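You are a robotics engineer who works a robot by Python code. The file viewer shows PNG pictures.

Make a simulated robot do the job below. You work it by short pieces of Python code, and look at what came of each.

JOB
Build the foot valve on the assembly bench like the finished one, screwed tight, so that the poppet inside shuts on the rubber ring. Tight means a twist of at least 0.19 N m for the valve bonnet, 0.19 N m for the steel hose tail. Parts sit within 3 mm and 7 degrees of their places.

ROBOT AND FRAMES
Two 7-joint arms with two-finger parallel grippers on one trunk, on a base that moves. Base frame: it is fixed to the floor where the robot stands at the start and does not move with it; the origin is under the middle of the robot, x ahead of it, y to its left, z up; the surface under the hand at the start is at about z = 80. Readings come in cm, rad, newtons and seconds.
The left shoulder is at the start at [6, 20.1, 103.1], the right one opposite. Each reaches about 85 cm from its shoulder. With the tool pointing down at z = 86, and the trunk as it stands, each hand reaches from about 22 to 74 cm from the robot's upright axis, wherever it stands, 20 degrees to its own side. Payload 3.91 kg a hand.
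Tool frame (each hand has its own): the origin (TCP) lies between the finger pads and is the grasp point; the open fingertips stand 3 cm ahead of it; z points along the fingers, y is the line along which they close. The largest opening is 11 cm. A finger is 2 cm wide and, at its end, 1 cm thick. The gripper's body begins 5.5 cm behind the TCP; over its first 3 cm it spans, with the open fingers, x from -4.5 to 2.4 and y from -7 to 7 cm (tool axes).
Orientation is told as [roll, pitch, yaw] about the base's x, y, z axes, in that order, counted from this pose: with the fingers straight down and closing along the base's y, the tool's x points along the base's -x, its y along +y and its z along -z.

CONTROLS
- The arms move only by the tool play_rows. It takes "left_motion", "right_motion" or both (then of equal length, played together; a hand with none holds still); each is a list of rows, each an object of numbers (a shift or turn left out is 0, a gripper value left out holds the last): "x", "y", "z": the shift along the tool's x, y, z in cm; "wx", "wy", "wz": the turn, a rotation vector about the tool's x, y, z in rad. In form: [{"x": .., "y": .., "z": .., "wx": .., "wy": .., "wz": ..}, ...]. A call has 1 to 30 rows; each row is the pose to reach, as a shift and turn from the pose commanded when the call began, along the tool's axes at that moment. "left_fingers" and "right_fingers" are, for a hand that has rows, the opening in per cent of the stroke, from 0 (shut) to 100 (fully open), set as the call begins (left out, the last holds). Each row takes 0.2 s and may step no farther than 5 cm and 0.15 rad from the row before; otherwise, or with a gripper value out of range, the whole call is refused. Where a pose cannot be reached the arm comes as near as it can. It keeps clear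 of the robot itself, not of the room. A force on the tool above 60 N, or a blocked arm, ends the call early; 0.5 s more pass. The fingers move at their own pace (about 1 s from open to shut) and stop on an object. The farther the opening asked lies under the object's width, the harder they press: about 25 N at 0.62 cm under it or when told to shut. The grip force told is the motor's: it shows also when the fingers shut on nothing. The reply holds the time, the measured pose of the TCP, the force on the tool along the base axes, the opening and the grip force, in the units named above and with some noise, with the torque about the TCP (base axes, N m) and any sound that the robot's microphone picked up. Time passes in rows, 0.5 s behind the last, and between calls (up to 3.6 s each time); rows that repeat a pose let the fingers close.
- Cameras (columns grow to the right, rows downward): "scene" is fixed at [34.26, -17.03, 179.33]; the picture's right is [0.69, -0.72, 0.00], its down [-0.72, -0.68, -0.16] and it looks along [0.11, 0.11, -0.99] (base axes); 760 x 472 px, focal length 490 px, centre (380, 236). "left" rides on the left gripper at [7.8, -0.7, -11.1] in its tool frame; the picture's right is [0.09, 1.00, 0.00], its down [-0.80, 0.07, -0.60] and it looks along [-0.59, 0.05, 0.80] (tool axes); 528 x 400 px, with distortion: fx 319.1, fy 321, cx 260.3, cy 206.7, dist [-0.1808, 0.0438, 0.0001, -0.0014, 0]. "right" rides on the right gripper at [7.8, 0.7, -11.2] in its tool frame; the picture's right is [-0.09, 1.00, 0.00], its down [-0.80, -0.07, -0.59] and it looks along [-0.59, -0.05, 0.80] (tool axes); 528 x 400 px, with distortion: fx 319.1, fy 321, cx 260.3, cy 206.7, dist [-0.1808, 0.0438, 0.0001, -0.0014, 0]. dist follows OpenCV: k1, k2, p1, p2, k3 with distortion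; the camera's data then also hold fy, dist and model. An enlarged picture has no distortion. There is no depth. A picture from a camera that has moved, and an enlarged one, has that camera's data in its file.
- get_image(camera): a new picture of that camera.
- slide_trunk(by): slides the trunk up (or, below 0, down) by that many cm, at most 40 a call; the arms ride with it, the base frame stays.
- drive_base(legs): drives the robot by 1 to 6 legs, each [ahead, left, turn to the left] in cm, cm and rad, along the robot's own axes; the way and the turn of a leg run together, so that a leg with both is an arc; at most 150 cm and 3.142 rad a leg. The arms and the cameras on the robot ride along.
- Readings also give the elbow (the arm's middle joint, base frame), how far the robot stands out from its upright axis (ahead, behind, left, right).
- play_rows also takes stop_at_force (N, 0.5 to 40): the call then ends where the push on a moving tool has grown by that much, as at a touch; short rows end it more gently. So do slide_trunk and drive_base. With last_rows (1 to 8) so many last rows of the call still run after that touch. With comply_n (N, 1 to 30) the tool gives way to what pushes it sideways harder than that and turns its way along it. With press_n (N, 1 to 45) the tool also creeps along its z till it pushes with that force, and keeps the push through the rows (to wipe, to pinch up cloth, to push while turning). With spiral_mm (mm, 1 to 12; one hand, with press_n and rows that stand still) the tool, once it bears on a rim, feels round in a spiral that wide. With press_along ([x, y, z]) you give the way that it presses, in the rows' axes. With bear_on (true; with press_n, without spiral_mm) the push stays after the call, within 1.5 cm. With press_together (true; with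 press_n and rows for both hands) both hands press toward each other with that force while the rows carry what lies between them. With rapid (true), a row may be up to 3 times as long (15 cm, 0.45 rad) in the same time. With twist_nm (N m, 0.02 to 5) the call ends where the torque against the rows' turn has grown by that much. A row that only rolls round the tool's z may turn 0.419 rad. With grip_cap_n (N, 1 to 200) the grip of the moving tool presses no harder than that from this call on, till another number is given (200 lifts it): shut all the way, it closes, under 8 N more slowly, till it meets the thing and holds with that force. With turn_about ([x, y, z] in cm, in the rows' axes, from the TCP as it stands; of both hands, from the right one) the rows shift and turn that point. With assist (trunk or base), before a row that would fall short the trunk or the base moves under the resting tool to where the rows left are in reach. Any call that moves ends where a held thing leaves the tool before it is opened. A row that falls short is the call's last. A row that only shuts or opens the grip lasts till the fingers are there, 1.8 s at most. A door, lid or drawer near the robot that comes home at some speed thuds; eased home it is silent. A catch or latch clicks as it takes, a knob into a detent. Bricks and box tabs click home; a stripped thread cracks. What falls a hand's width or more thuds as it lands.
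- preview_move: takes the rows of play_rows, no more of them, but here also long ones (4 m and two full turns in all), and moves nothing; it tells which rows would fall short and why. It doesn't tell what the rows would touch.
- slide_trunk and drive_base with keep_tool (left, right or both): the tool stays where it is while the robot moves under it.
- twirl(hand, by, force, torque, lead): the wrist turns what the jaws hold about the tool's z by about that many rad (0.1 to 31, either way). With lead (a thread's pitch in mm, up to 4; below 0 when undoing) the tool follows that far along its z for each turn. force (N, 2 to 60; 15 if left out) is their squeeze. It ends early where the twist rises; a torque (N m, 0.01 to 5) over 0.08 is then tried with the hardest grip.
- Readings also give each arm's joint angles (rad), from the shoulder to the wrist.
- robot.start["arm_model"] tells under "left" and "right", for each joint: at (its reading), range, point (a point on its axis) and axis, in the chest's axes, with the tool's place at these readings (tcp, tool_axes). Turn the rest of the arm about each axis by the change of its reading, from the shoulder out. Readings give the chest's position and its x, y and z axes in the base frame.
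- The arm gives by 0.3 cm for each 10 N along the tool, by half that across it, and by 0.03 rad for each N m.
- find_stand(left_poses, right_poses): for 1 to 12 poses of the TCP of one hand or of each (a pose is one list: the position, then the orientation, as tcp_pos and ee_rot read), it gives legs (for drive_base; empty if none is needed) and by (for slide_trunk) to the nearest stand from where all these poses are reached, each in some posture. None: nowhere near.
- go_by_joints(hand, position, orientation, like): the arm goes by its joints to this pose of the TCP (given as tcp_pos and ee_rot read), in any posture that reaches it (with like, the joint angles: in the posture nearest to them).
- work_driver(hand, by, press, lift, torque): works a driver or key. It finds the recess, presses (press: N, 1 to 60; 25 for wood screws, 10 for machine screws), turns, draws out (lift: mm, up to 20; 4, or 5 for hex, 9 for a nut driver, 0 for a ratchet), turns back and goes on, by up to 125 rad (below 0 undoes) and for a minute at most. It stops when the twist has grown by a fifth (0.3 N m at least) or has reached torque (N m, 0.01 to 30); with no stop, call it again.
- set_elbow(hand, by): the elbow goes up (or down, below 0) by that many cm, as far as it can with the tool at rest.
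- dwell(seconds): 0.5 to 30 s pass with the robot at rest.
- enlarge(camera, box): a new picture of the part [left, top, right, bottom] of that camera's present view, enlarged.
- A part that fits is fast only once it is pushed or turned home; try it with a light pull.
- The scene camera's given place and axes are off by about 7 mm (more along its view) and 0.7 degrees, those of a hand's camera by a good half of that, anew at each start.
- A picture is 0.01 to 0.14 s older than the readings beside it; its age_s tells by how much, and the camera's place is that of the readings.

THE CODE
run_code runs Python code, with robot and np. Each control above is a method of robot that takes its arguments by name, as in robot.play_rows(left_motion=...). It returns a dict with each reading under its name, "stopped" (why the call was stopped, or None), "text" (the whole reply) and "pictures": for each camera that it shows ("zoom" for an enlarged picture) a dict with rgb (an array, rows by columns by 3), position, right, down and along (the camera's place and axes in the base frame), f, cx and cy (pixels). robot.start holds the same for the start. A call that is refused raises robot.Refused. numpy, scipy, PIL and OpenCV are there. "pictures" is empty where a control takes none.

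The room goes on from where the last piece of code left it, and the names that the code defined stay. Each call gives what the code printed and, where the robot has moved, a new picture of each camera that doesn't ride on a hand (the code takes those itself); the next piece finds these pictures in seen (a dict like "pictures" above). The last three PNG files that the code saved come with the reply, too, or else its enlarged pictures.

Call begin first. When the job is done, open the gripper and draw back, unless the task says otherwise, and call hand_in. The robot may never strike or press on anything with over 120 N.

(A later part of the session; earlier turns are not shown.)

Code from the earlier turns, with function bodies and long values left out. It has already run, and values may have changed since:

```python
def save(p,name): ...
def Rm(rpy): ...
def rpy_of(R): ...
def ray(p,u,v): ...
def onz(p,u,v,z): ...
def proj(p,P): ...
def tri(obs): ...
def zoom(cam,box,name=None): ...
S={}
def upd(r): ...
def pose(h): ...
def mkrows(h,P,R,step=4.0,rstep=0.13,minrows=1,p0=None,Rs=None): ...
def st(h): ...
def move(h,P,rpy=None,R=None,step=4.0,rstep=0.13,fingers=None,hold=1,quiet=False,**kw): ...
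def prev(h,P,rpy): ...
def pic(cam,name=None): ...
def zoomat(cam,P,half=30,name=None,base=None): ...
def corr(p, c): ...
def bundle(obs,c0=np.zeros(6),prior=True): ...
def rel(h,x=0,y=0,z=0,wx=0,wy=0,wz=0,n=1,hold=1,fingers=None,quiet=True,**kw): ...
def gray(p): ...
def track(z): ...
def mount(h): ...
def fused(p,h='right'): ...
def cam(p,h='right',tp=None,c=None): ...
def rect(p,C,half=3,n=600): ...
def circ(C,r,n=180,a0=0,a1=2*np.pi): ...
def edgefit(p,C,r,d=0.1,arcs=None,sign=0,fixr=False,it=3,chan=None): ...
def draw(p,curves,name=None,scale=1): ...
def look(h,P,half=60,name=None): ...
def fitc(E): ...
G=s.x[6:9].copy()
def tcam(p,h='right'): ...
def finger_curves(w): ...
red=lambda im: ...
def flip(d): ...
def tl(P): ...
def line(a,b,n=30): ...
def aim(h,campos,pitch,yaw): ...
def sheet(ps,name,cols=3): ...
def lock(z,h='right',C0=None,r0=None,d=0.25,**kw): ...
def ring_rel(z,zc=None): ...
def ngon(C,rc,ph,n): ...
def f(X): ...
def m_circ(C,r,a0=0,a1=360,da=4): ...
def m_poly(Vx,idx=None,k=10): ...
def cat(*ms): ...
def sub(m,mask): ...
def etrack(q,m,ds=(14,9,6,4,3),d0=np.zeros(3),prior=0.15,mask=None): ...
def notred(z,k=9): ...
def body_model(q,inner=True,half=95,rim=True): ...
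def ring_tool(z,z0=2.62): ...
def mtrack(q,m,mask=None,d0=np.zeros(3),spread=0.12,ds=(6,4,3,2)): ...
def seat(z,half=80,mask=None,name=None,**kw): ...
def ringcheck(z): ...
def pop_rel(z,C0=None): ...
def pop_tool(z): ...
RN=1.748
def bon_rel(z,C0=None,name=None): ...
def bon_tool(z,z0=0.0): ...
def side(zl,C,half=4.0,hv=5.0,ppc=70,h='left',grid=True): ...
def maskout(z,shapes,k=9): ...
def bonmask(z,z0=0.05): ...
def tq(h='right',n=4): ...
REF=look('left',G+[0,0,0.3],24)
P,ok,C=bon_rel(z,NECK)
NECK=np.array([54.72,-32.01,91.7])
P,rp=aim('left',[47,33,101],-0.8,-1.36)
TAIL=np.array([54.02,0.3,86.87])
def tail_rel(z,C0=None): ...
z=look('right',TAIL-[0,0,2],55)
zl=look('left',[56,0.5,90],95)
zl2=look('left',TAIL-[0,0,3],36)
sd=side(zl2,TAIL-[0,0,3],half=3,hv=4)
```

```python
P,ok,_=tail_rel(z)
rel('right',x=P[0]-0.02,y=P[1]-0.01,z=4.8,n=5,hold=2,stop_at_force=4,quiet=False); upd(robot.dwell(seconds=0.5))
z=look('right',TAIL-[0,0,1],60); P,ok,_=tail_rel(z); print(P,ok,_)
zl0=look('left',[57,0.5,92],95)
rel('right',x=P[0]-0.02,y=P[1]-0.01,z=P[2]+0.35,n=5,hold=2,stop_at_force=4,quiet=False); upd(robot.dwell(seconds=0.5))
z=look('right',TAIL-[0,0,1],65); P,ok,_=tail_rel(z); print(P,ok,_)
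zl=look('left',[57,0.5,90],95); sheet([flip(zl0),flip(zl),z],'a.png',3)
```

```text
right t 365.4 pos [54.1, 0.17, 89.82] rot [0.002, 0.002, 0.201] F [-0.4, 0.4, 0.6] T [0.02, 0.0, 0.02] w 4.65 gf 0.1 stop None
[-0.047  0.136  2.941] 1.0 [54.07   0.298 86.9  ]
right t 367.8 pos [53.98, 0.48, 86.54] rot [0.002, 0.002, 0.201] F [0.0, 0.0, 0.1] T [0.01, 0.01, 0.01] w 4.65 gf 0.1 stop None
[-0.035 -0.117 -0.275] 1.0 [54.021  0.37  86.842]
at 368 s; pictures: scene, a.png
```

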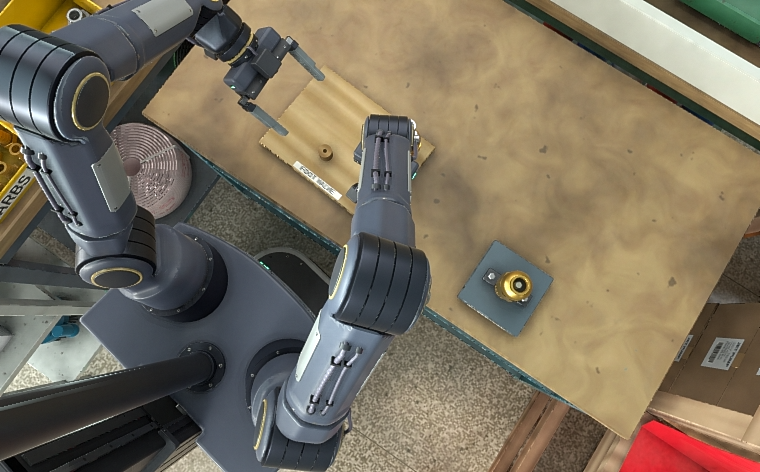

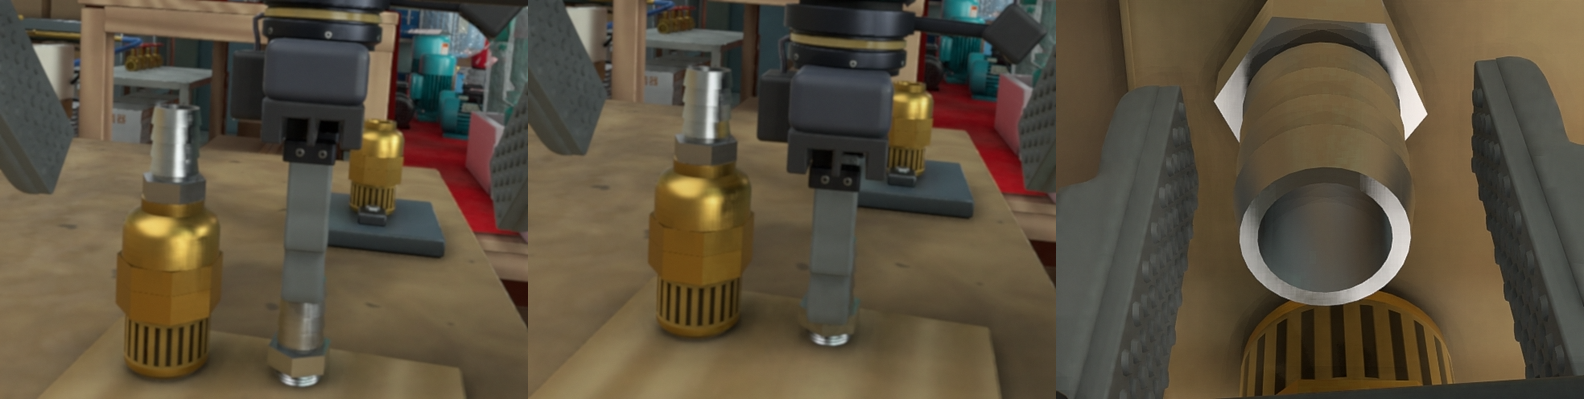

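```python
rel('right',x=-0.04,y=-0.07,hold=2); z=look('right',TAIL-[0,0,1],65); print(tail_rel(z))
rel('right',hold=7,fingers=0,grip_cap_n=18,quiet=False)
def tail_tool(z,z0=-0.3):
    q=tcam(z); C0=np.array([0,0,z0]); D,ok,n=mtrack(q,m_circ(C0,1.2,da=5),spread=0.08); return C0+D,ok
z=look('right',TAIL-[0,0,1],65); print(tail_tool(z))
rel('right',z=-3,n=4,hold=2,stop_at_force=5,quiet=False); upd(robot.dwell(seconds=0.5)); print(S['right_mean force'])
z=look('right',TAIL+[0,0,1.5],70); print(tail_tool(z)); zl=look('left',TAIL+[0,0,0.5],40); sheet([flip(zl),z],'a.png',2)
```

```text
(array([ 0.035, -0.009, -0.236]), 0.9861111111111112, array([54.056,  0.272, 86.867]))
right t 371.6 pos [54.17, 0.31, 86.59] rot [-0.004, 0.0, 0.204] F [0.0, -0.4, -0.6] T [0.0, -0.02, -0.03] w 2.53 gf 16.0 stop None
(array([ 0.043,  0.01 , -0.255]), 1.0)
right t 373.4 pos [54.23, 0.36, 89.65] rot [-0.004, 0.0, 0.204] F [0.4, 0.7, -0.9] T [-0.04, 0.02, 0.01] w 2.53 gf 16.1 stop None
[0.21, -0.07, -1.62]
(array([ 0.044,  0.01 , -0.256]), 1.0)
at 374 s; pictures: scene, a.png
```

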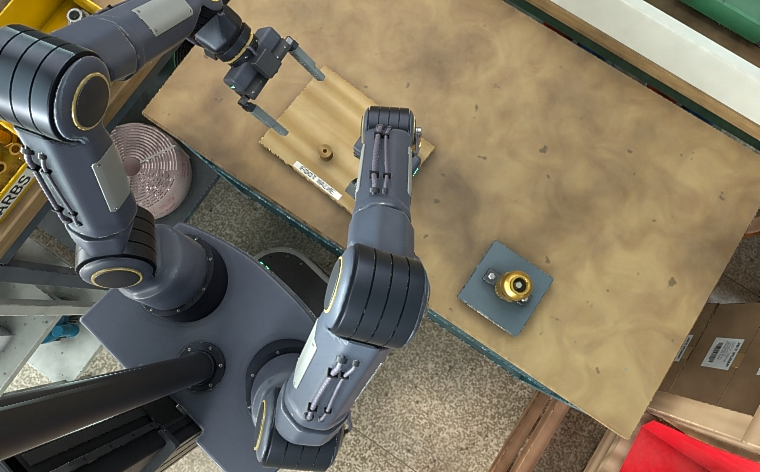

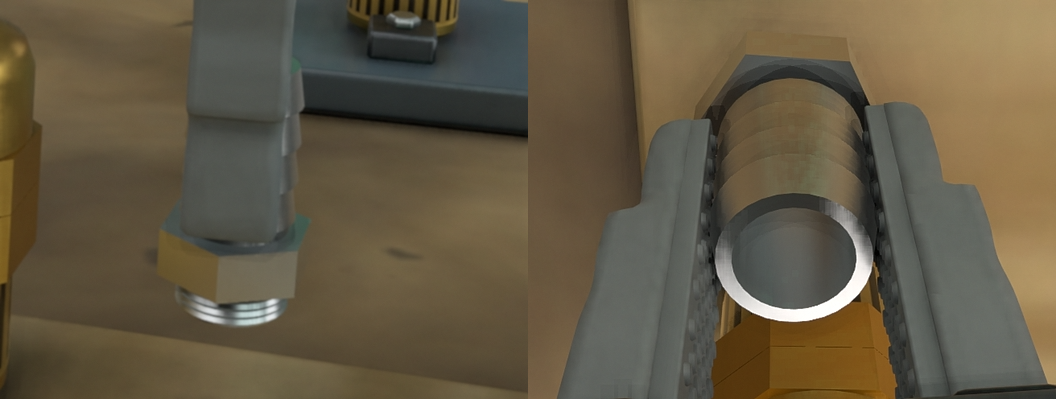

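```python
move('right',[53.8,0.3,96],[0,0,0.2],step=1.5,quiet=True,hold=0)
move('right',[53,-1,104],[0,0,0.2],step=2.5,quiet=True)
move('right',[NECK[0],NECK[1],104],[0,0,0.0],step=3,quiet=True)
move('right',[NECK[0],NECK[1],100.3],[0,0,0.0],step=2)
LOBS2=aim('left',[45,10,103],-0.88,-1.345); move('left',*LOBS2)
upd(robot.dwell(seconds=0.5))
def tailmask(z,z0=-0.256): return maskout(z,[np.vstack([circ([0.04,0,z0+5.0],1.8,40),circ([0.04,0,z0+5.85],1.35,40),circ([0.04,0,z0+3.8],1.8,40),circ([0.04,0,z0],1.4,40)]),
   np.array([[x,y,zz] for x in(-1.05,1.05) for y in(-2.8,2.8) for zz in(3.05,-3)])])
def neck_rel(z,name=None):
    q=cam(z); t,R=q['tool']; m=m_circ(NECK,RN,da=3); D,ok,n=mtrack(q,m,mask=tailmask(z))
    if name: draw(q,[m[0]+D],name,2)
    return R.T@(NECK+D-t),ok,n,D
z=look('right',NECK+[0,0,2],60); print(neck_rel(z,'b.png'))
zt=look('right',[NECK[0],NECK[1],99],70); print(tail_tool(zt))
zl=look('left',NECK+[0,0,2.5],36); sd=side(zl,NECK+[0,0,2.5],half=3.5,hv=4.5); save(sd,'a.png')
```

```text
right t 380.4 pos [54.87, -31.89, 100.33] rot [0.001, 0.002, 0.003] F [-0.1, 1.0, -1.6] T [0.01, 0.0, -0.02] w 2.53 gf 15.9 stop None
left t 382.8 pos [48.37, -2.85, 101.82] rot [0.006, -0.879, -1.354] F [-0.4, 0.4, 0.2] T [0.0, -0.02, -0.04] w 11.0 gf 0.1 stop None
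(array([ 0.119, -0.075,  9.109]), 0.8732394366197183, 71, array([-0.047, -0.002, -0.427]))
(array([ 0.029,  0.012, -0.235]), 0.9305555555555556)
at 383 s; pictures: scene, b.png, a.png
```

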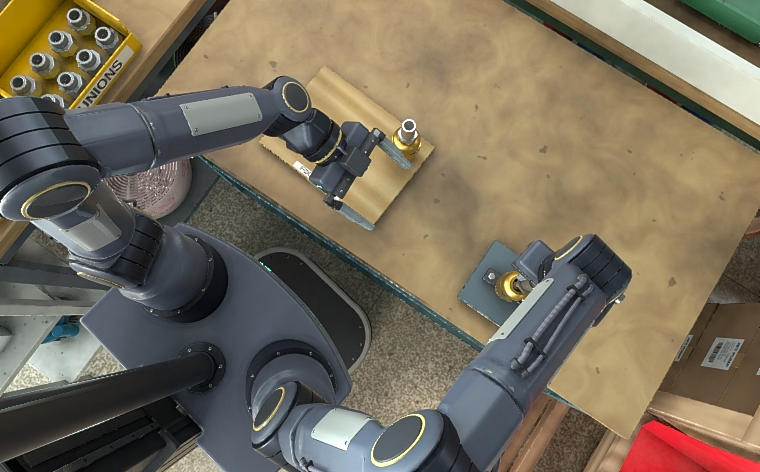

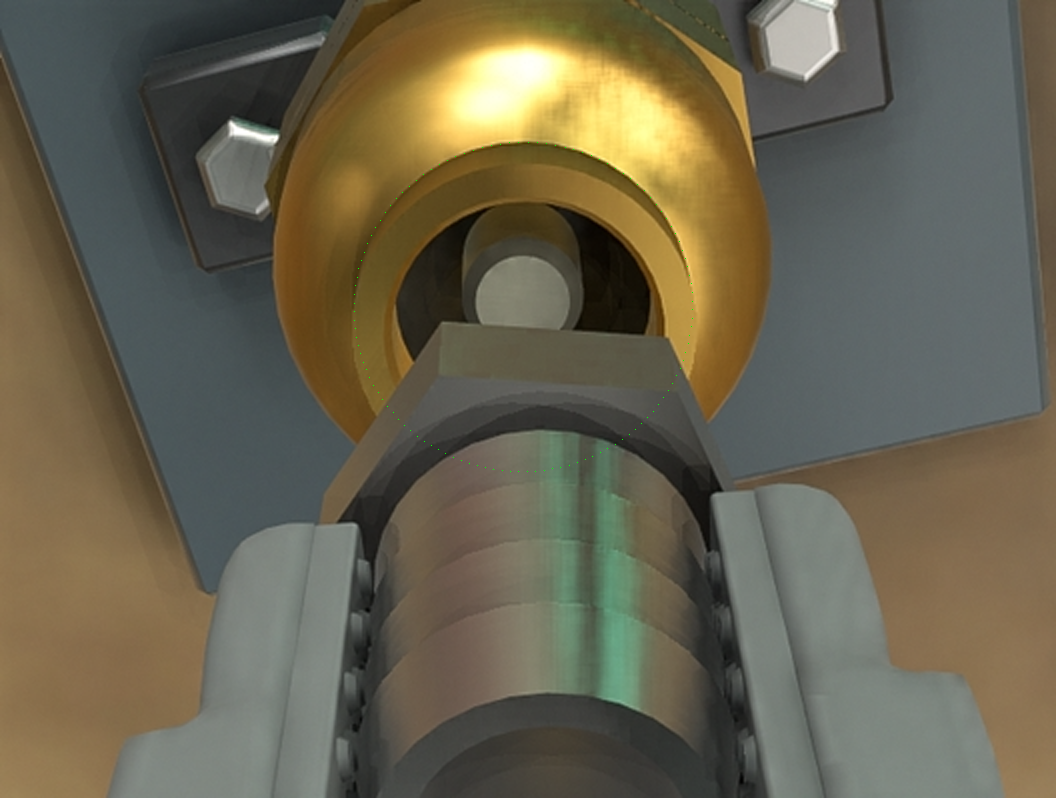

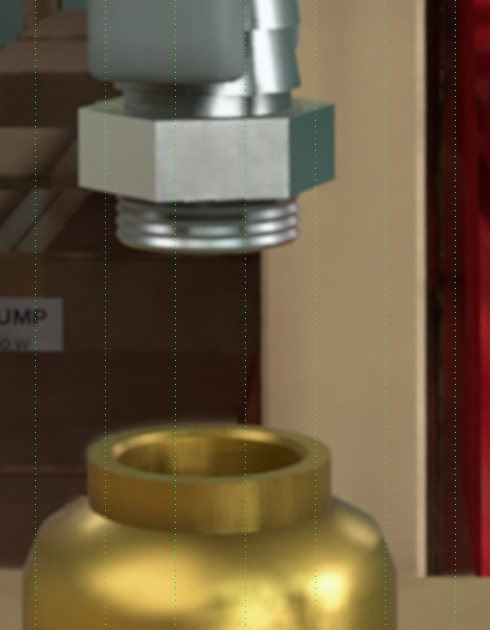

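```python
def neck_rel(z,name=None):
    q=cam(z); t,R=q['tool']; d=q['position']-NECK; a=np.degrees(np.arctan2(d[1],d[0]))
    m=cat(m_circ(NECK,RN,da=3),m_circ(NECK-[0,0,0.78],RN,a-55,a+55,3),m_circ(NECK,1.42,a-70,a+70,4)); D,ok,n=mtrack(q,m,mask=tailmask(z))
    if name: draw(q,[m[0]+D],name,2)
    return R.T@(NECK+D-t),ok,n,D
P,ok,n,D=neck_rel(z); print(P,ok,n,D)
rel('right',x=0.04,y=-0.05,z=2.5,n=5,hold=2,stop_at_force=3,quiet=False); upd(robot.dwell(seconds=0.5))
z=look('right',NECK+[0,0,0.5],55); print(neck_rel(z,'b.png'))
zl=look('left',NECK+[0,0,1],30); sd=side(zl,NECK+[0,0,1],half=3.5,hv=3.5,ppc=100); save(sd,'a.png')
```

```text
[ 0.072 -0.068  8.532] 0.7913669064748201 139 [0.001 0.005 0.151]
right t 385.3 pos [54.89, -31.97, 97.79] rot [0.001, 0.002, 0.003] F [-0.6, -0.2, -0.8] T [-0.01, 0.02, 0.01] w 2.53 gf 16.3 stop None
(array([ 0.067, -0.051,  5.955]), 0.711340206185567, 97, array([ 0.037, -0.046,  0.189]))
at 386 s; pictures: scene, b.png, a.png
```

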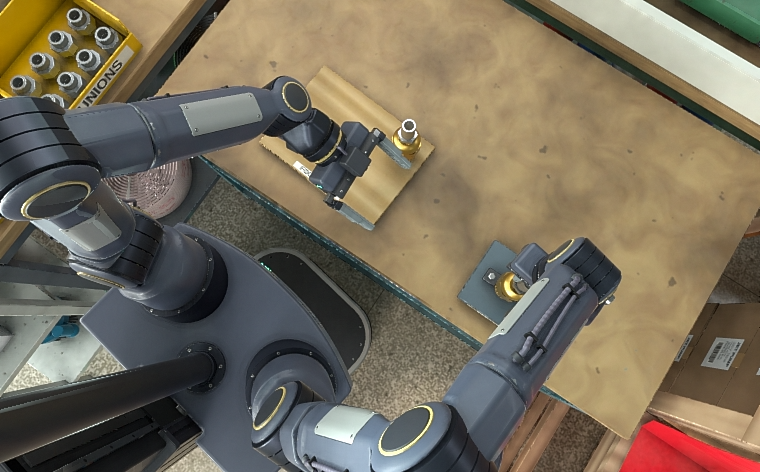

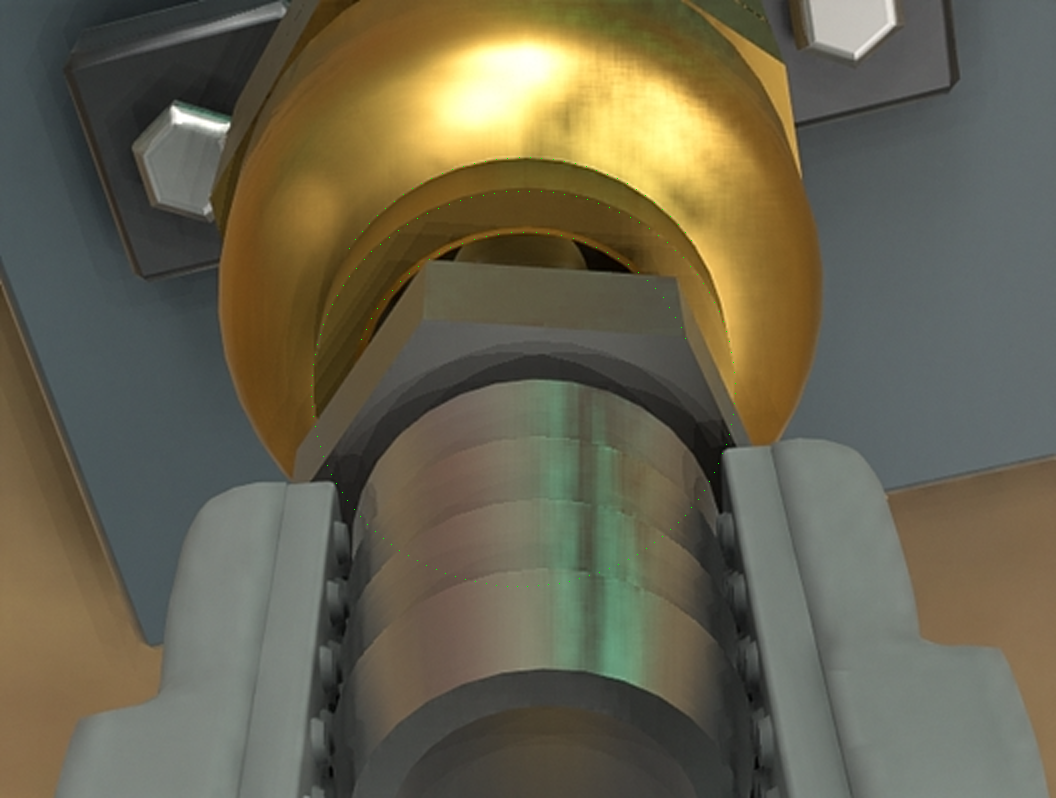

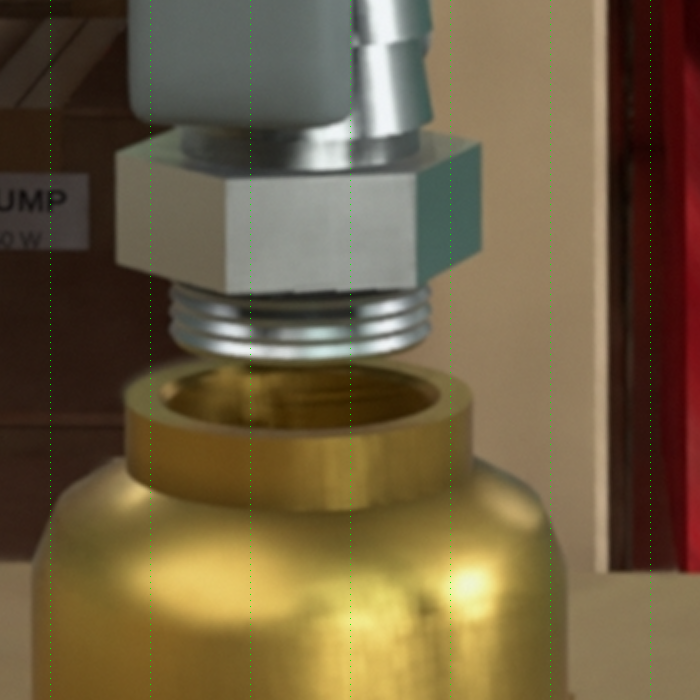

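```python
rel('right',y=-0.05,hold=2); z=look('right',NECK+[0,0,0.5],55); print(neck_rel(z))
rel('right',z=1.2,n=16,hold=0,stop_at_force=4,quiet=False); r=upd(robot.dwell(seconds=0.6)); st('right'); print(r['right_mean force'],r['right_joint angles'])
zt=look('right',[NECK[0],NECK[1],96],70); print(tail_tool(zt))
zl=look('left',NECK+[0,0,1],30); sd=side(zl,NECK+[0,0,1],half=3.5,hv=3.5,ppc=100); save(sd,'a.png')
```

```text
(array([-0.295, -0.039,  6.945]), 0.7553191489361702, 94, array([ 0.266, -0.029, -0.733]))
right t 389.5 pos [54.81, -32.03, 96.95] rot [0.003, -0.001, -0.005] F [4.2, -1.7, -1.5] T [-0.03, -0.07, 0.04] w 2.53 gf 16.3 stop stopped in row 12 (right hand): the force on the tool changed by as much as was asked; the commanded pose now lies on the row's line, as far along as the tool got
right t 390.1 pos [54.81, -32.03, 96.95] rot [0.003, -0.001, -0.005] F [3.5, -1.1, -0.2] T [0.0, -0.07, 0.0] w 2.53 gf 15.9 stop None
[3.36, -1.27, -1.11] [-0.047, 0.428, -0.264, 1.59, -0.265, 1.082, -0.066]
(array([ 0.02 ,  0.022, -0.225]), 0.9305555555555556)
at 390 s; pictures: scene, a.png
```

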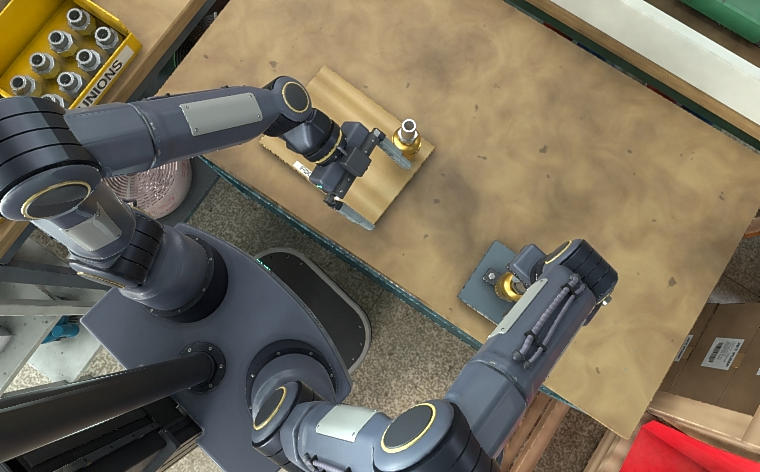

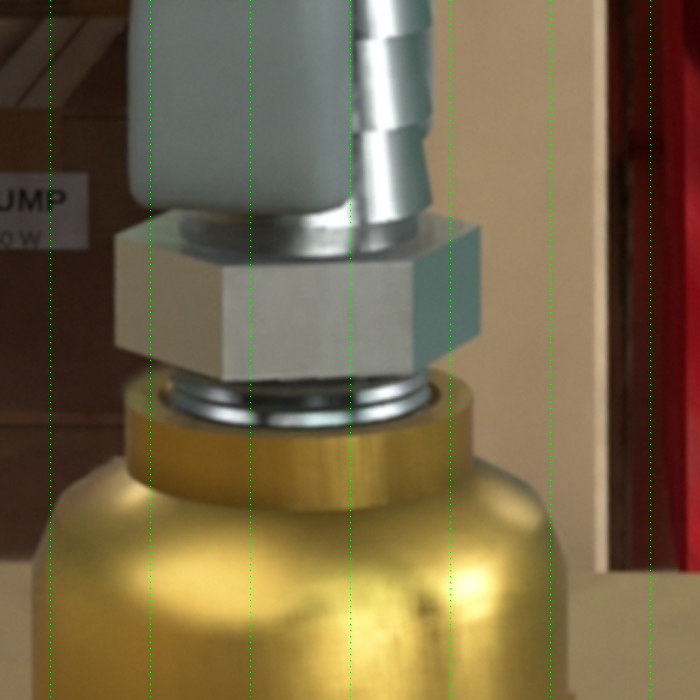

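```python
rel('right',x=-0.04,hold=2); print(tq(n=2))
for k in range(5):
    rel('right',z=0.05,hold=1); T,F=tq(n=1); print(k,T,F)
    if F[2]>1.0: break
zl=look('left',NECK+[0,0,1],30); sd0=side(zl,NECK+[0,0,1],half=3,hv=3,ppc=90)
for k in range(2):
    rel('right',wz=1.0,z=0.18/6.283,n=8,hold=2,twist_nm=0.12,quiet=False); print(tq(n=2))
zl=look('left',NECK+[0,0,1],30); sd=side(zl,NECK+[0,0,1],half=3,hv=3,ppc=90); sheet([sd0,sd],'a.png',2)
```

```text
(array([-0.045, -0.065, -0.01 ]), array([ 3.355, -1.43 , -0.87 ]))
0 [-0.04 -0.1   0.  ] [ 2.9  -0.98 -0.81]
1 [-0.03 -0.08 -0.02] [ 1.51 -1.59  2.33]
right t 395.9 pos [54.82, -32.09, 97.01] rot [0.002, -0.001, -1.003] F [-0.3, -3.6, 3.4] T [0.02, 0.02, 0.04] w 2.53 gf 16.4 stop None
(array([-0.03 , -0.025,  0.07 ]), array([-0.225, -3.305,  3.185]))
right t 399.0 pos [54.66, -32.07, 96.92] rot [0.002, 0.0, -2.002] F [-0.5, -2.8, 2.7] T [-0.11, 0.07, 0.02] w 2.53 gf 15.9 stop None
(array([-0.11 ,  0.07 ,  0.015]), array([-0.295, -3.47 ,  3.2  ]))
at 400 s; pictures: scene, a.png
```

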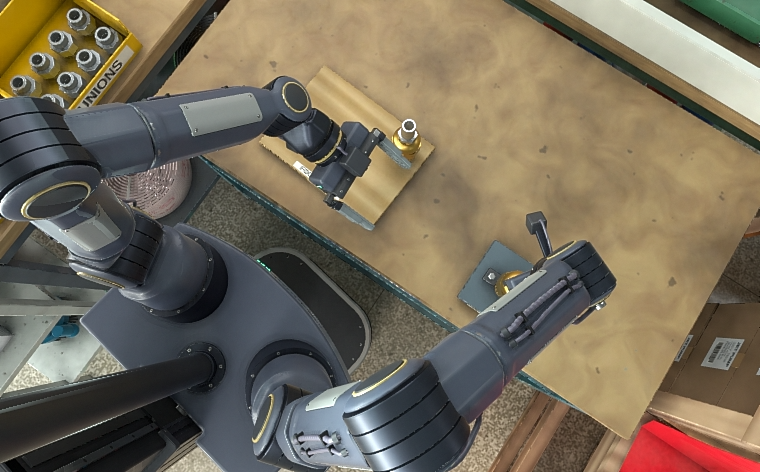

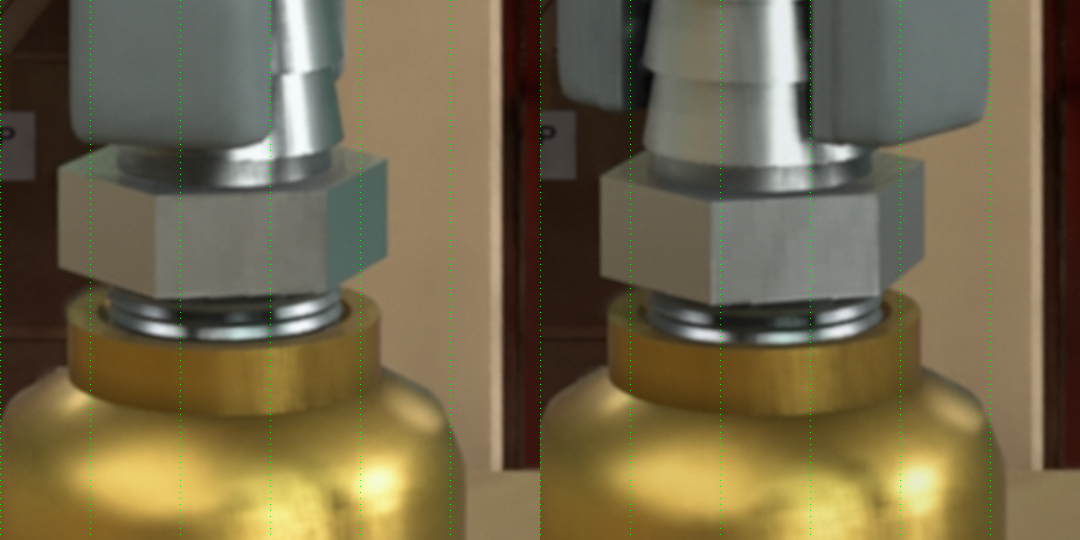

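```python
rel('right',z=-0.1,hold=1)
rel('right',hold=4,fingers=35,quiet=False)
rel('right',wz=-2.0,n=8,hold=2,quiet=False); upd(robot.dwell(seconds=0.5))
zt=look('right',[NECK[0],NECK[1],96],70); P,ok=tail_tool(zt); print(P,ok)
rel('right',x=0.7*(P[0]-0.02),y=0.7*(P[1]-0.01),hold=1)
def tw(**kw):
    r=upd(robot.twirl(hand='right',**kw)); print('\n'.join(l for l in r['text'].split('\n') if not l.startswith(('left','chest','trunk','robot','stands'))))
tw(by=9.4,force=15,torque=0.22,lead=1.8)
zt=look('right',[NECK[0],NECK[1],96],70); print(tail_tool(zt))
zl=look('left',NECK+[0,0,1],30); sd=side(zl,NECK+[0,0,1],half=3,hv=3,ppc=90); sheet([sd,zt],'a.png',2)
```

```text
right t 402.1 pos [54.75, -31.94, 96.87] rot [0.0, 0.002, -2.002] F [0.4, -0.7, -0.5] T [-0.03, -0.01, 0.01] w 3.85 gf 0.1 stop None
right t 404.2 pos [54.8, -31.99, 96.88] rot [-0.001, -0.005, 0.003] F [0.1, 0.1, 0.2] T [-0.01, 0.03, 0.03] w 3.85 gf 0.1 stop None
[-0.085  0.008 -0.176] 0.9861111111111112
clock: 434.0
right_tcp_pos: [54.72, -32.06, 96.73]
right_ee_rot: [-0.001, -0.004, -3.124]
right_contact_force: [-0.2, 0.1, 0.9]
right_mean force: [-0.34, 0.05, 0.06]
right_wrist_torque: [0.02, -0.02, 0.01]
right_width: 4.05
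right_gripper_force: 0.1
right_joint angles: [-0.583, 0.67, -1.117, 1.593, 0.305, 1.086, 2.609]
right_elbow: [30.64, -18.36, 131.99]
fingers rolled: 9.407
strokes: 4
(array([-0.098,  0.056, -0.138]), 0.9722222222222222)
at 434 s; pictures: scene, a.png
```

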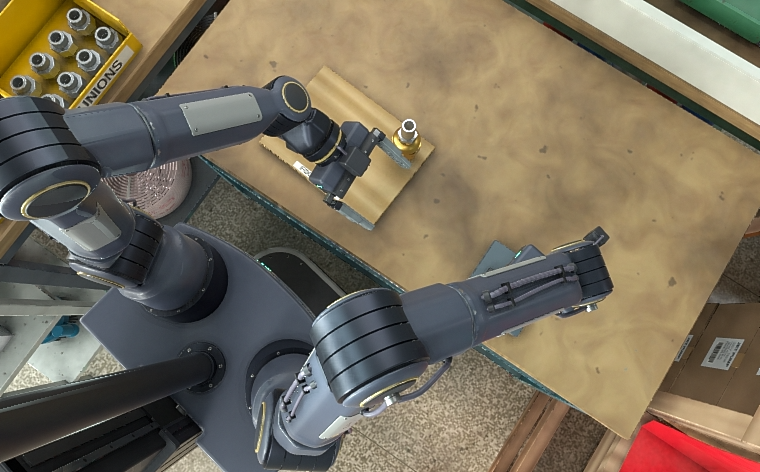

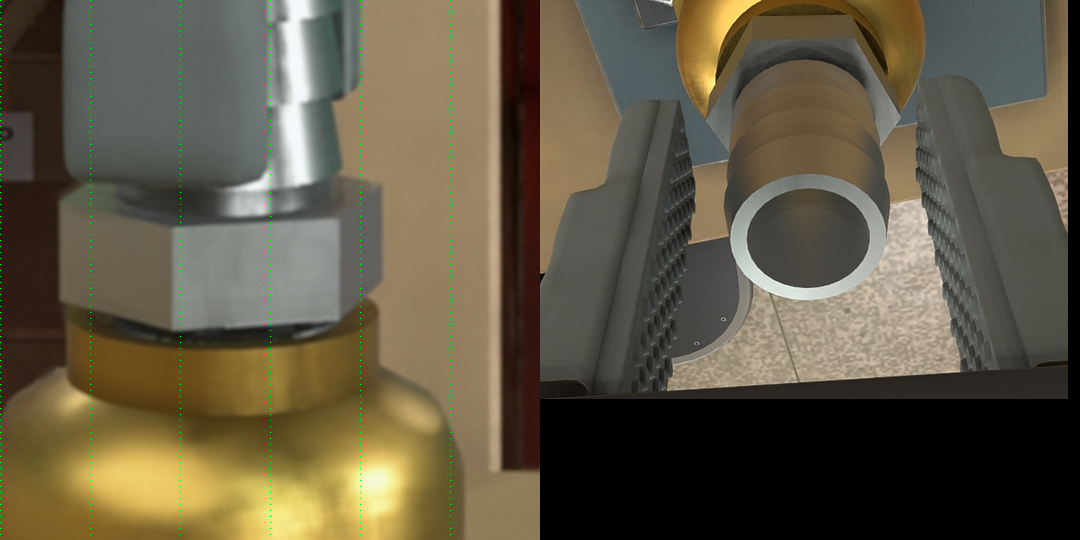

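```python
rel('right',wz=-3.12,n=10,hold=2,quiet=False)
zt=look('right',[NECK[0],NECK[1],96],70); P,ok=tail_tool(zt); print(P,ok)
rel('right',x=0.5*(P[0]),y=0.5*(P[1]-0.01),hold=1)
tw(by=12,force=15,torque=0.27,lead=1.8)
zt=look('right',[NECK[0],NECK[1],96],70); print(tail_tool(zt))
zl=look('left',NECK+[0,0,1],30); sd=side(zl,NECK+[0,0,1],half=3,hv=3,ppc=90); sheet([sd,zt],'a.png',2)
```

```text
right t 436.5 pos [54.65, -31.89, 96.79] rot [0.004, 0.003, -0.003] F [0.1, -0.1, 0.3] T [0.0, 0.0, 0.03] w 4.05 gf 0.0 stop None
[-0.139  0.045 -0.155] 0.9722222222222222
clock: 480.2
right_tcp_pos: [54.82, -31.94, 96.68]
right_ee_rot: [0.003, 0.018, -0.663]
right_contact_force: [0.3, 0.9, -0.5]
right_mean force: [-0.35, 0.04, -0.14]
right_wrist_torque: [0.01, 0.01, -0.02]
right_width: 4.02
right_gripper_force: 0.0
right_joint angles: [-0.213, 0.471, -0.51, 1.583, -0.124, 1.072, 0.482]
right_elbow: [27.87, -27.46, 132.78]
fingers rolled: 7.278
strokes: 6
stopped: the twist at the wrist rose to the torque asked for
(array([-0.027, -0.011, -0.16 ]), 0.9722222222222222)
at 480 s; pictures: scene, a.png
```

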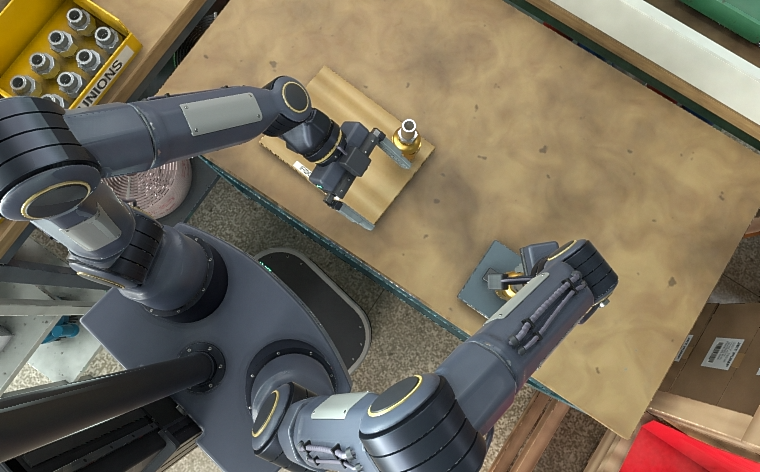

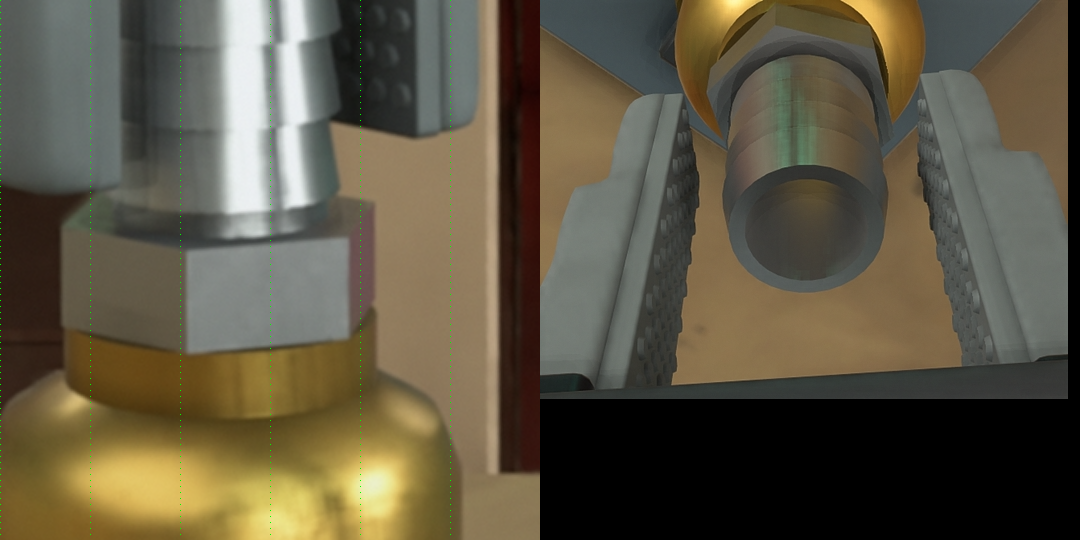

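```python
t,R=pose('right'); move('right',t,[0,0,-0.2],hold=2); upd(robot.dwell(seconds=0.5))
for i in range(2):
    zt=look('right',[NECK[0],NECK[1],96],70); P,ok=tail_tool(zt); print(P,ok)
    rel('right',x=0.6*(P[0]),y=0.6*(P[1]-0.01),hold=1)
print('open',tq())
rel('right',hold=7,fingers=0,grip_cap_n=35,quiet=False); print('shut',tq())
REF=look('left',NECK+[0,0,-1.5],40)
for k in range(40):
    r=rel('right',wz=0.004,hold=0); T,F=tq(n=2); print(k,S['right_ee_rot'][2],T,F)
    if T[2]>0.30: break
print(tq(n=6))
zl=look('left',NECK+[0,0,-1.5],40); sheet([flip(REF),flip(zl)],'a.png',2)
```

```text
right t 481.5 pos [54.78, -31.94, 96.64] rot [-0.006, -0.003, -0.197] F [-0.4, -0.7, 0.5] T [0.03, 0.0, -0.03] w 4.02 gf 0.1 stop None
[-0.113  0.004 -0.117] 0.9583333333333334
[-0.109  0.005 -0.119] 0.9583333333333334
open (array([-0.013,  0.005, -0.005]), array([-0.182, -0.028, -0.09 ]))
right t 487.2 pos [54.78, -32.03, 96.77] rot [-0.006, -0.003, -0.198] F [-0.2, 0.4, 0.2] T [0.04, -0.01, -0.01] w 2.53 gf 24.9 stop None
shut (array([ 0.053, -0.015, -0.018]), array([0.415, 0.557, 0.042]))
0 -0.2 [ 0.03  0.01 -0.03] [-0.935 -0.26   2.425]
1 -0.202 [ 0.    -0.015  0.175] [-1.18  -0.275  2.39 ]
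2 -0.202 [0.01 0.   0.14] [-1.41  -0.61   2.715]
3 -0.214 [0.03  0.035 0.25 ] [-1.215 -0.535  2.645]
4 -0.214 [0.055 0.035 0.255] [-1.335 -0.57   2.455]
5 -0.214 [0.035 0.065 0.195] [-1.16  -0.485  2.57 ]
6 -0.222 [0.165 0.11  0.255] [-0.47  -0.905  2.665]
7 -0.222 [0.145 0.11  0.24 ] [-0.805 -1.09   2.835]
8 -0.222 [0.165 0.125 0.25 ] [-0.835 -1.295  2.515]
9 -0.234 [0.185 0.115 0.275] [-0.385 -1.245  2.585]
10 -0.236 [0.08  0.04  0.225] [-0.36  -0.865  2.655]
11 -0.236 [0.025 0.03  0.215] [-1.11 -0.09  2.7 ]
12 -0.245 [0.18  0.055 0.295] [-0.57 -0.69  2.56]
13 -0.245 [0.165 0.09  0.26 ] [-0.635 -0.755  2.625]
14 -0.254 [0.055 0.025 0.26 ] [1.12  0.805 2.475]
15 -0.254 [0.075 0.    0.27 ] [ 0.2   -0.1    2.605]
16 -0.256 [0.065 0.015 0.245] [-0.12 -0.11  2.92]
17 -0.266 [0.02 0.01 0.29] [-0.18  -0.28   2.805]
18 -0.268 [0.095 0.03  0.275] [ 0.01  -0.33   3.095]
19 -0.268 [0.15 0.07 0.23] [ 0.49 -0.56  3.14]
20 -0.278 [0.065 0.01  0.275] [-0.105 -0.385  2.77 ]
21 -0.278 [0.055 0.02  0.245] [-0.29  -0.515  2.785]
22 -0.278 [ 0.025 -0.02   0.235] [-0.125 -0.095  2.92 ]
23 -0.289 [0.155 0.06  0.255] [ 0.2   -1.045  2.705]
24 -0.293 [0.035 0.025 0.235] [-0.475 -0.49   2.52 ]
25 -0.293 [0.005 0.005 0.23 ] [-0.655 -0.62   2.845]
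26 -0.307 [-0.01  0.03  0.19] [-0.355 -0.4    2.61 ]
27 -0.307 [0.03  0.015 0.175] [-0.135 -0.25   2.965]
28 -0.31 [0.14 0.08 0.18] [ 0.475 -1.005  2.745]
29 -0.315 [-0.015  0.02   0.185] [-0.295 -0.635  2.79 ]
30 -0.315 [-0.005  0.005  0.18 ] [-0.295 -0.52   2.66 ]
31 -0.322 [0.09  0.01  0.225] [-0.4   -0.895  2.895]
32 -0.322 [0.005 0.02  0.19 ] [-0.51  -0.87   2.615]
33 -0.335 [-0.005 -0.015  0.23 ] [-0.255 -0.69   3.105]
34 -0.335 [-0.01  0.02  0.2 ] [-0.42 -0.8   2.8 ]
35 -0.337 [0.115 0.06  0.18 ] [-0.035 -1.16   3.075]
36 -0.343 [0.06  0.015 0.185] [-0.86  -0.905  2.5  ]
37 -0.343 [ 0.015 -0.01   0.18 ] [-0.51 -1.23  3.04]
38 -0.353 [-0.04  -0.005  0.265] [-0.655 -1.13   2.945]
39 -0.353 [0.005 0.015 0.215] [-0.705 -1.105  3.1  ]
(array([0.005, 0.023, 0.207]), array([-0.53 , -1.143,  2.93 ]))
at 546 s; pictures: scene, a.png
```

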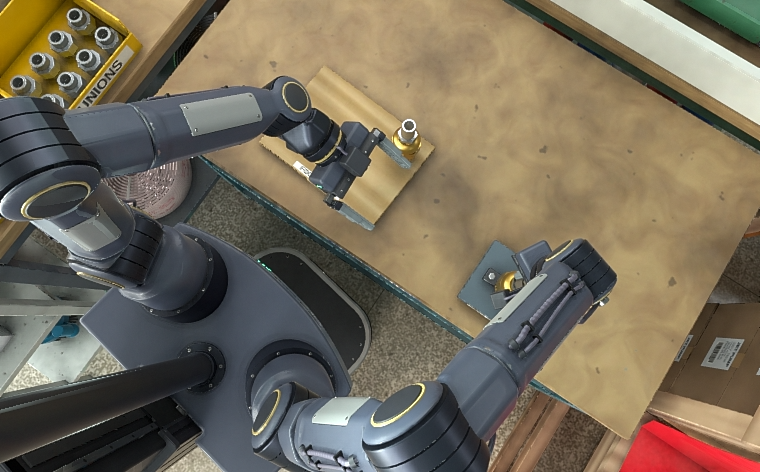

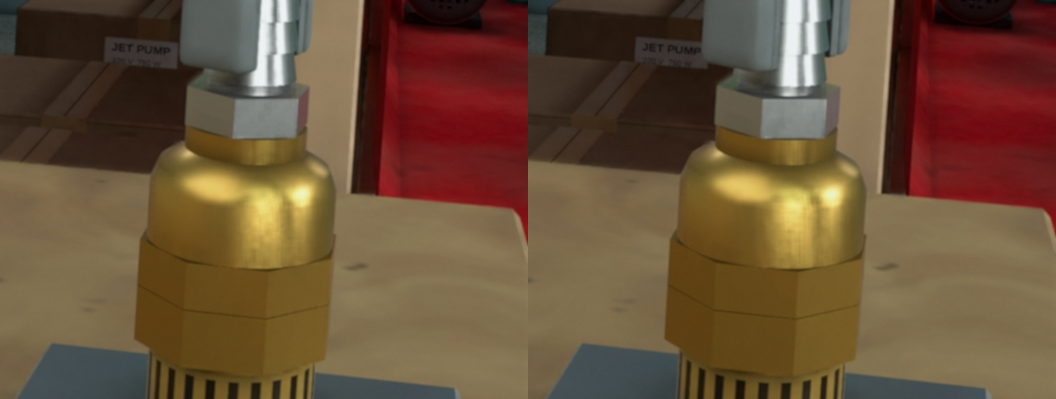

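```python
rel('right',hold=5,fingers=42,quiet=False)
t,R=pose('right'); move('right',t,[0,0,-0.457],hold=2); upd(robot.dwell(seconds=0.5))
zt=look('right',[NECK[0],NECK[1],95],75); P,ok=tail_tool(zt); print(P,ok)
q=tcam(zt); best=None
for ph in np.radians(np.arange(-30,31,3)):
    Vx=ngon(P+[0,0,3.95],1.83,np.radians(30)+np.radians(30)+ph,6); m=m_poly(Vx,k=12); m=sub(m,m[0][:,0]>0.5)
    D,okk,n=etrack(q,m,ds=(4,3,2),prior=0.04)
    if best is None or okk>best[0]: best=(okk,np.degrees(ph),D,m)
print(best[:3]); draw(q,[best[3][0]+best[2]],'a.png',2)
```

```text
right t 547.3 pos [54.86, -31.96, 96.63] rot [-0.003, -0.003, -0.362] F [-0.7, -0.8, 0.3] T [0.0, -0.02, 0.0] w 4.62 gf 0.1 stop None
right t 548.0 pos [54.87, -31.99, 96.64] rot [-0.004, -0.003, -0.454] F [-0.7, 0.5, 0.0] T [0.02, -0.02, -0.01] w 4.62 gf 0.2 stop None
[ 0.012 -0.068 -0.058] 0.9722222222222222
(0.9285714285714286, np.float64(3.0000000000000004), array([ 0.022, -0.004, -0.005]))
at 549 s; pictures: scene, a.png
```

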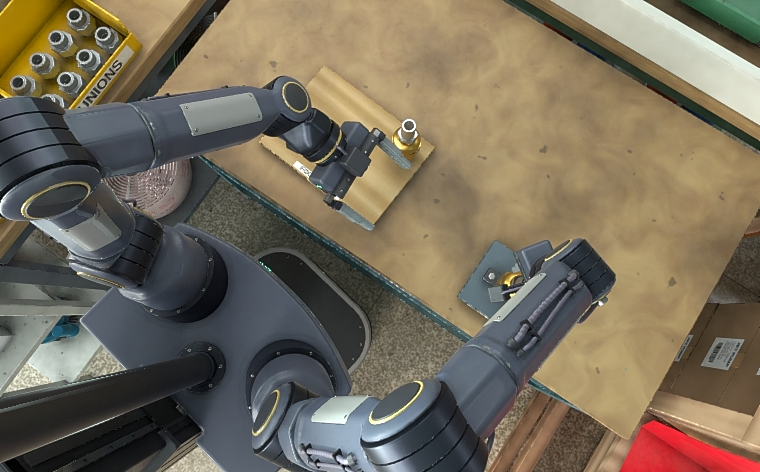

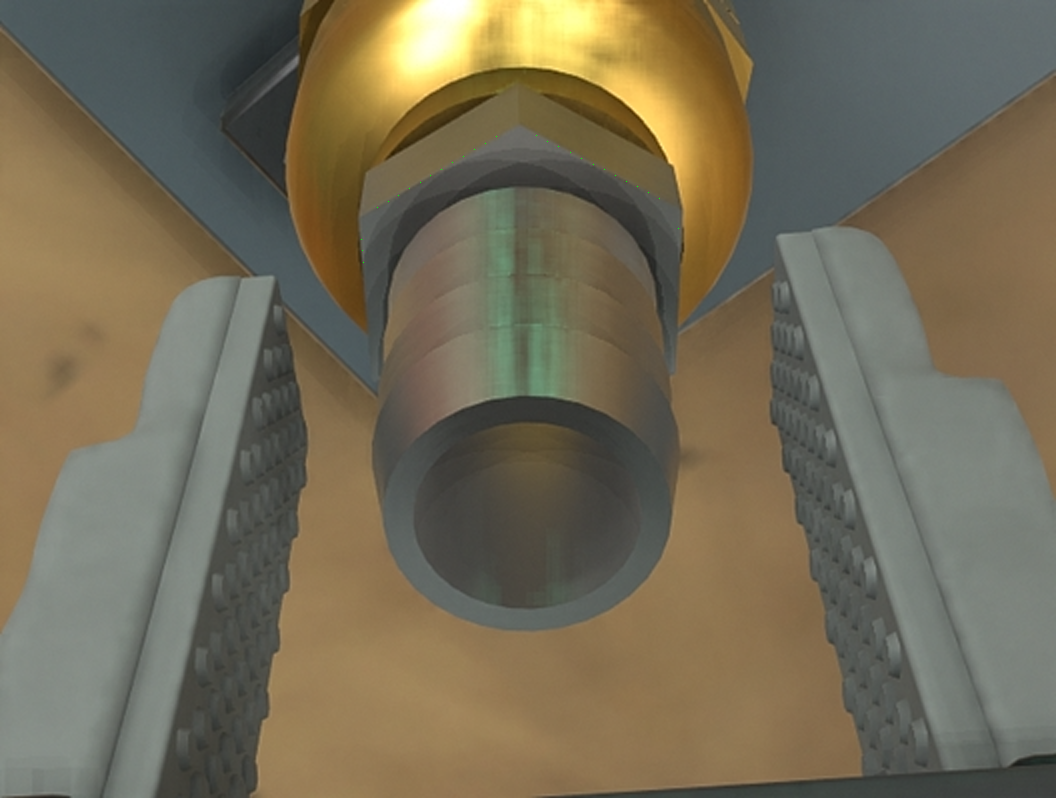

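```python
rel('right',x=0.01,y=-0.06,z=1.7,wz=0.052,n=4,hold=2,stop_at_force=4,quiet=False)
zt=look('right',[NECK[0],NECK[1],95],80); print(tail_tool(zt,-1.76))
rel('right',hold=8,fingers=0,grip_cap_n=10,quiet=False); print('shut',tq())
rel('right',hold=4,fingers=0,grip_cap_n=35,quiet=False); print('shut',tq())
REF=look('left',NECK+[0,0,-1.0],36); save(flip(REF),'a.png')
```

```text
right t 549.9 pos [54.85, -32.1, 94.88] rot [-0.004, 0.001, -0.503] F [0.3, -0.4, 0.8] T [0.01, -0.01, -0.02] w 4.62 gf 0.2 stop None
(array([ 0.045,  0.031, -1.768]), 0.9861111111111112)
right t 552.9 pos [54.78, -32.06, 94.84] rot [0.003, -0.002, -0.506] F [-0.9, -0.2, 0.1] T [-0.04, 0.04, 0.03] w 3.16 gf 9.7 stop None
shut (array([-0.043,  0.04 , -0.013]), array([-1.15 , -0.11 ,  0.143]))
right t 556.0 pos [54.78, -32.06, 94.84] rot [0.001, -0.001, -0.506] F [-1.8, -0.8, 0.3] T [-0.05, 0.02, -0.01] w 3.14 gf 24.1 stop None
shut (array([-0.035,  0.015, -0.028]), array([-1.43 , -0.445,  0.122]))
at 558 s; pictures: scene, a.png
```

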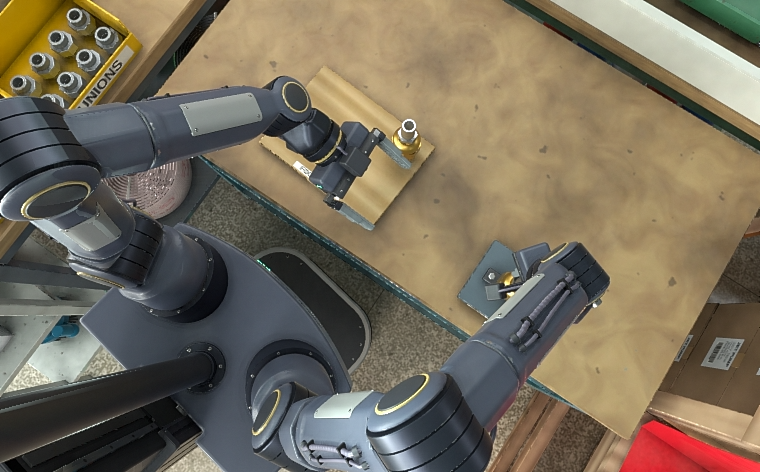

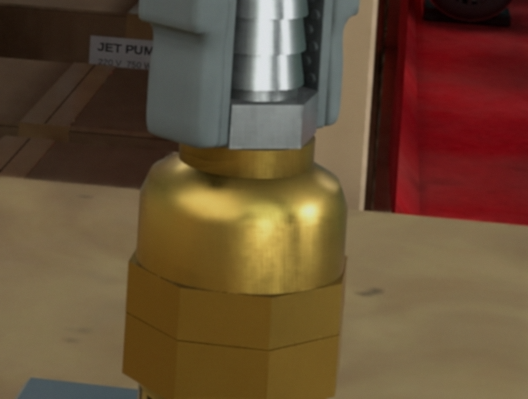

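```python
for k in range(20):
    r=rel('right',wz=0.004,hold=0); T,F=tq(n=2); print(k,S['right_ee_rot'][2],S['right_width'],T,F)
    if T[2]>0.295: break
print(tq(n=8))
zl=look('left',NECK+[0,0,-1.0],36); sheet([flip(REF),flip(zl)],'a.png',2)
```

```text
0 -0.506 3.14 [-0.025 -0.01  -0.035] [-1.59 -0.68 -0.05]
1 -0.509 3.14 [-0.01 -0.02  0.19] [-1.355 -0.56   0.355]
2 -0.509 3.14 [-0.01   0.025  0.17 ] [-1.59  -0.605 -0.145]
3 -0.513 3.14 [ 0.    -0.025  0.265] [0.86  0.955 0.105]
4 -0.52 3.14 [ 0.005 -0.04   0.275] [ 1.83   2.13  -0.095]
5 -0.52 3.14 [ 0.005 -0.025  0.275] [1.87  1.9   0.025]
6 -0.529 3.14 [-0.025 -0.02   0.32 ] [ 2.19   1.695 -0.06 ]
(array([-0.031, -0.035,  0.276]), array([2.316, 1.86 , 0.034]))
at 571 s; pictures: scene, a.png
```

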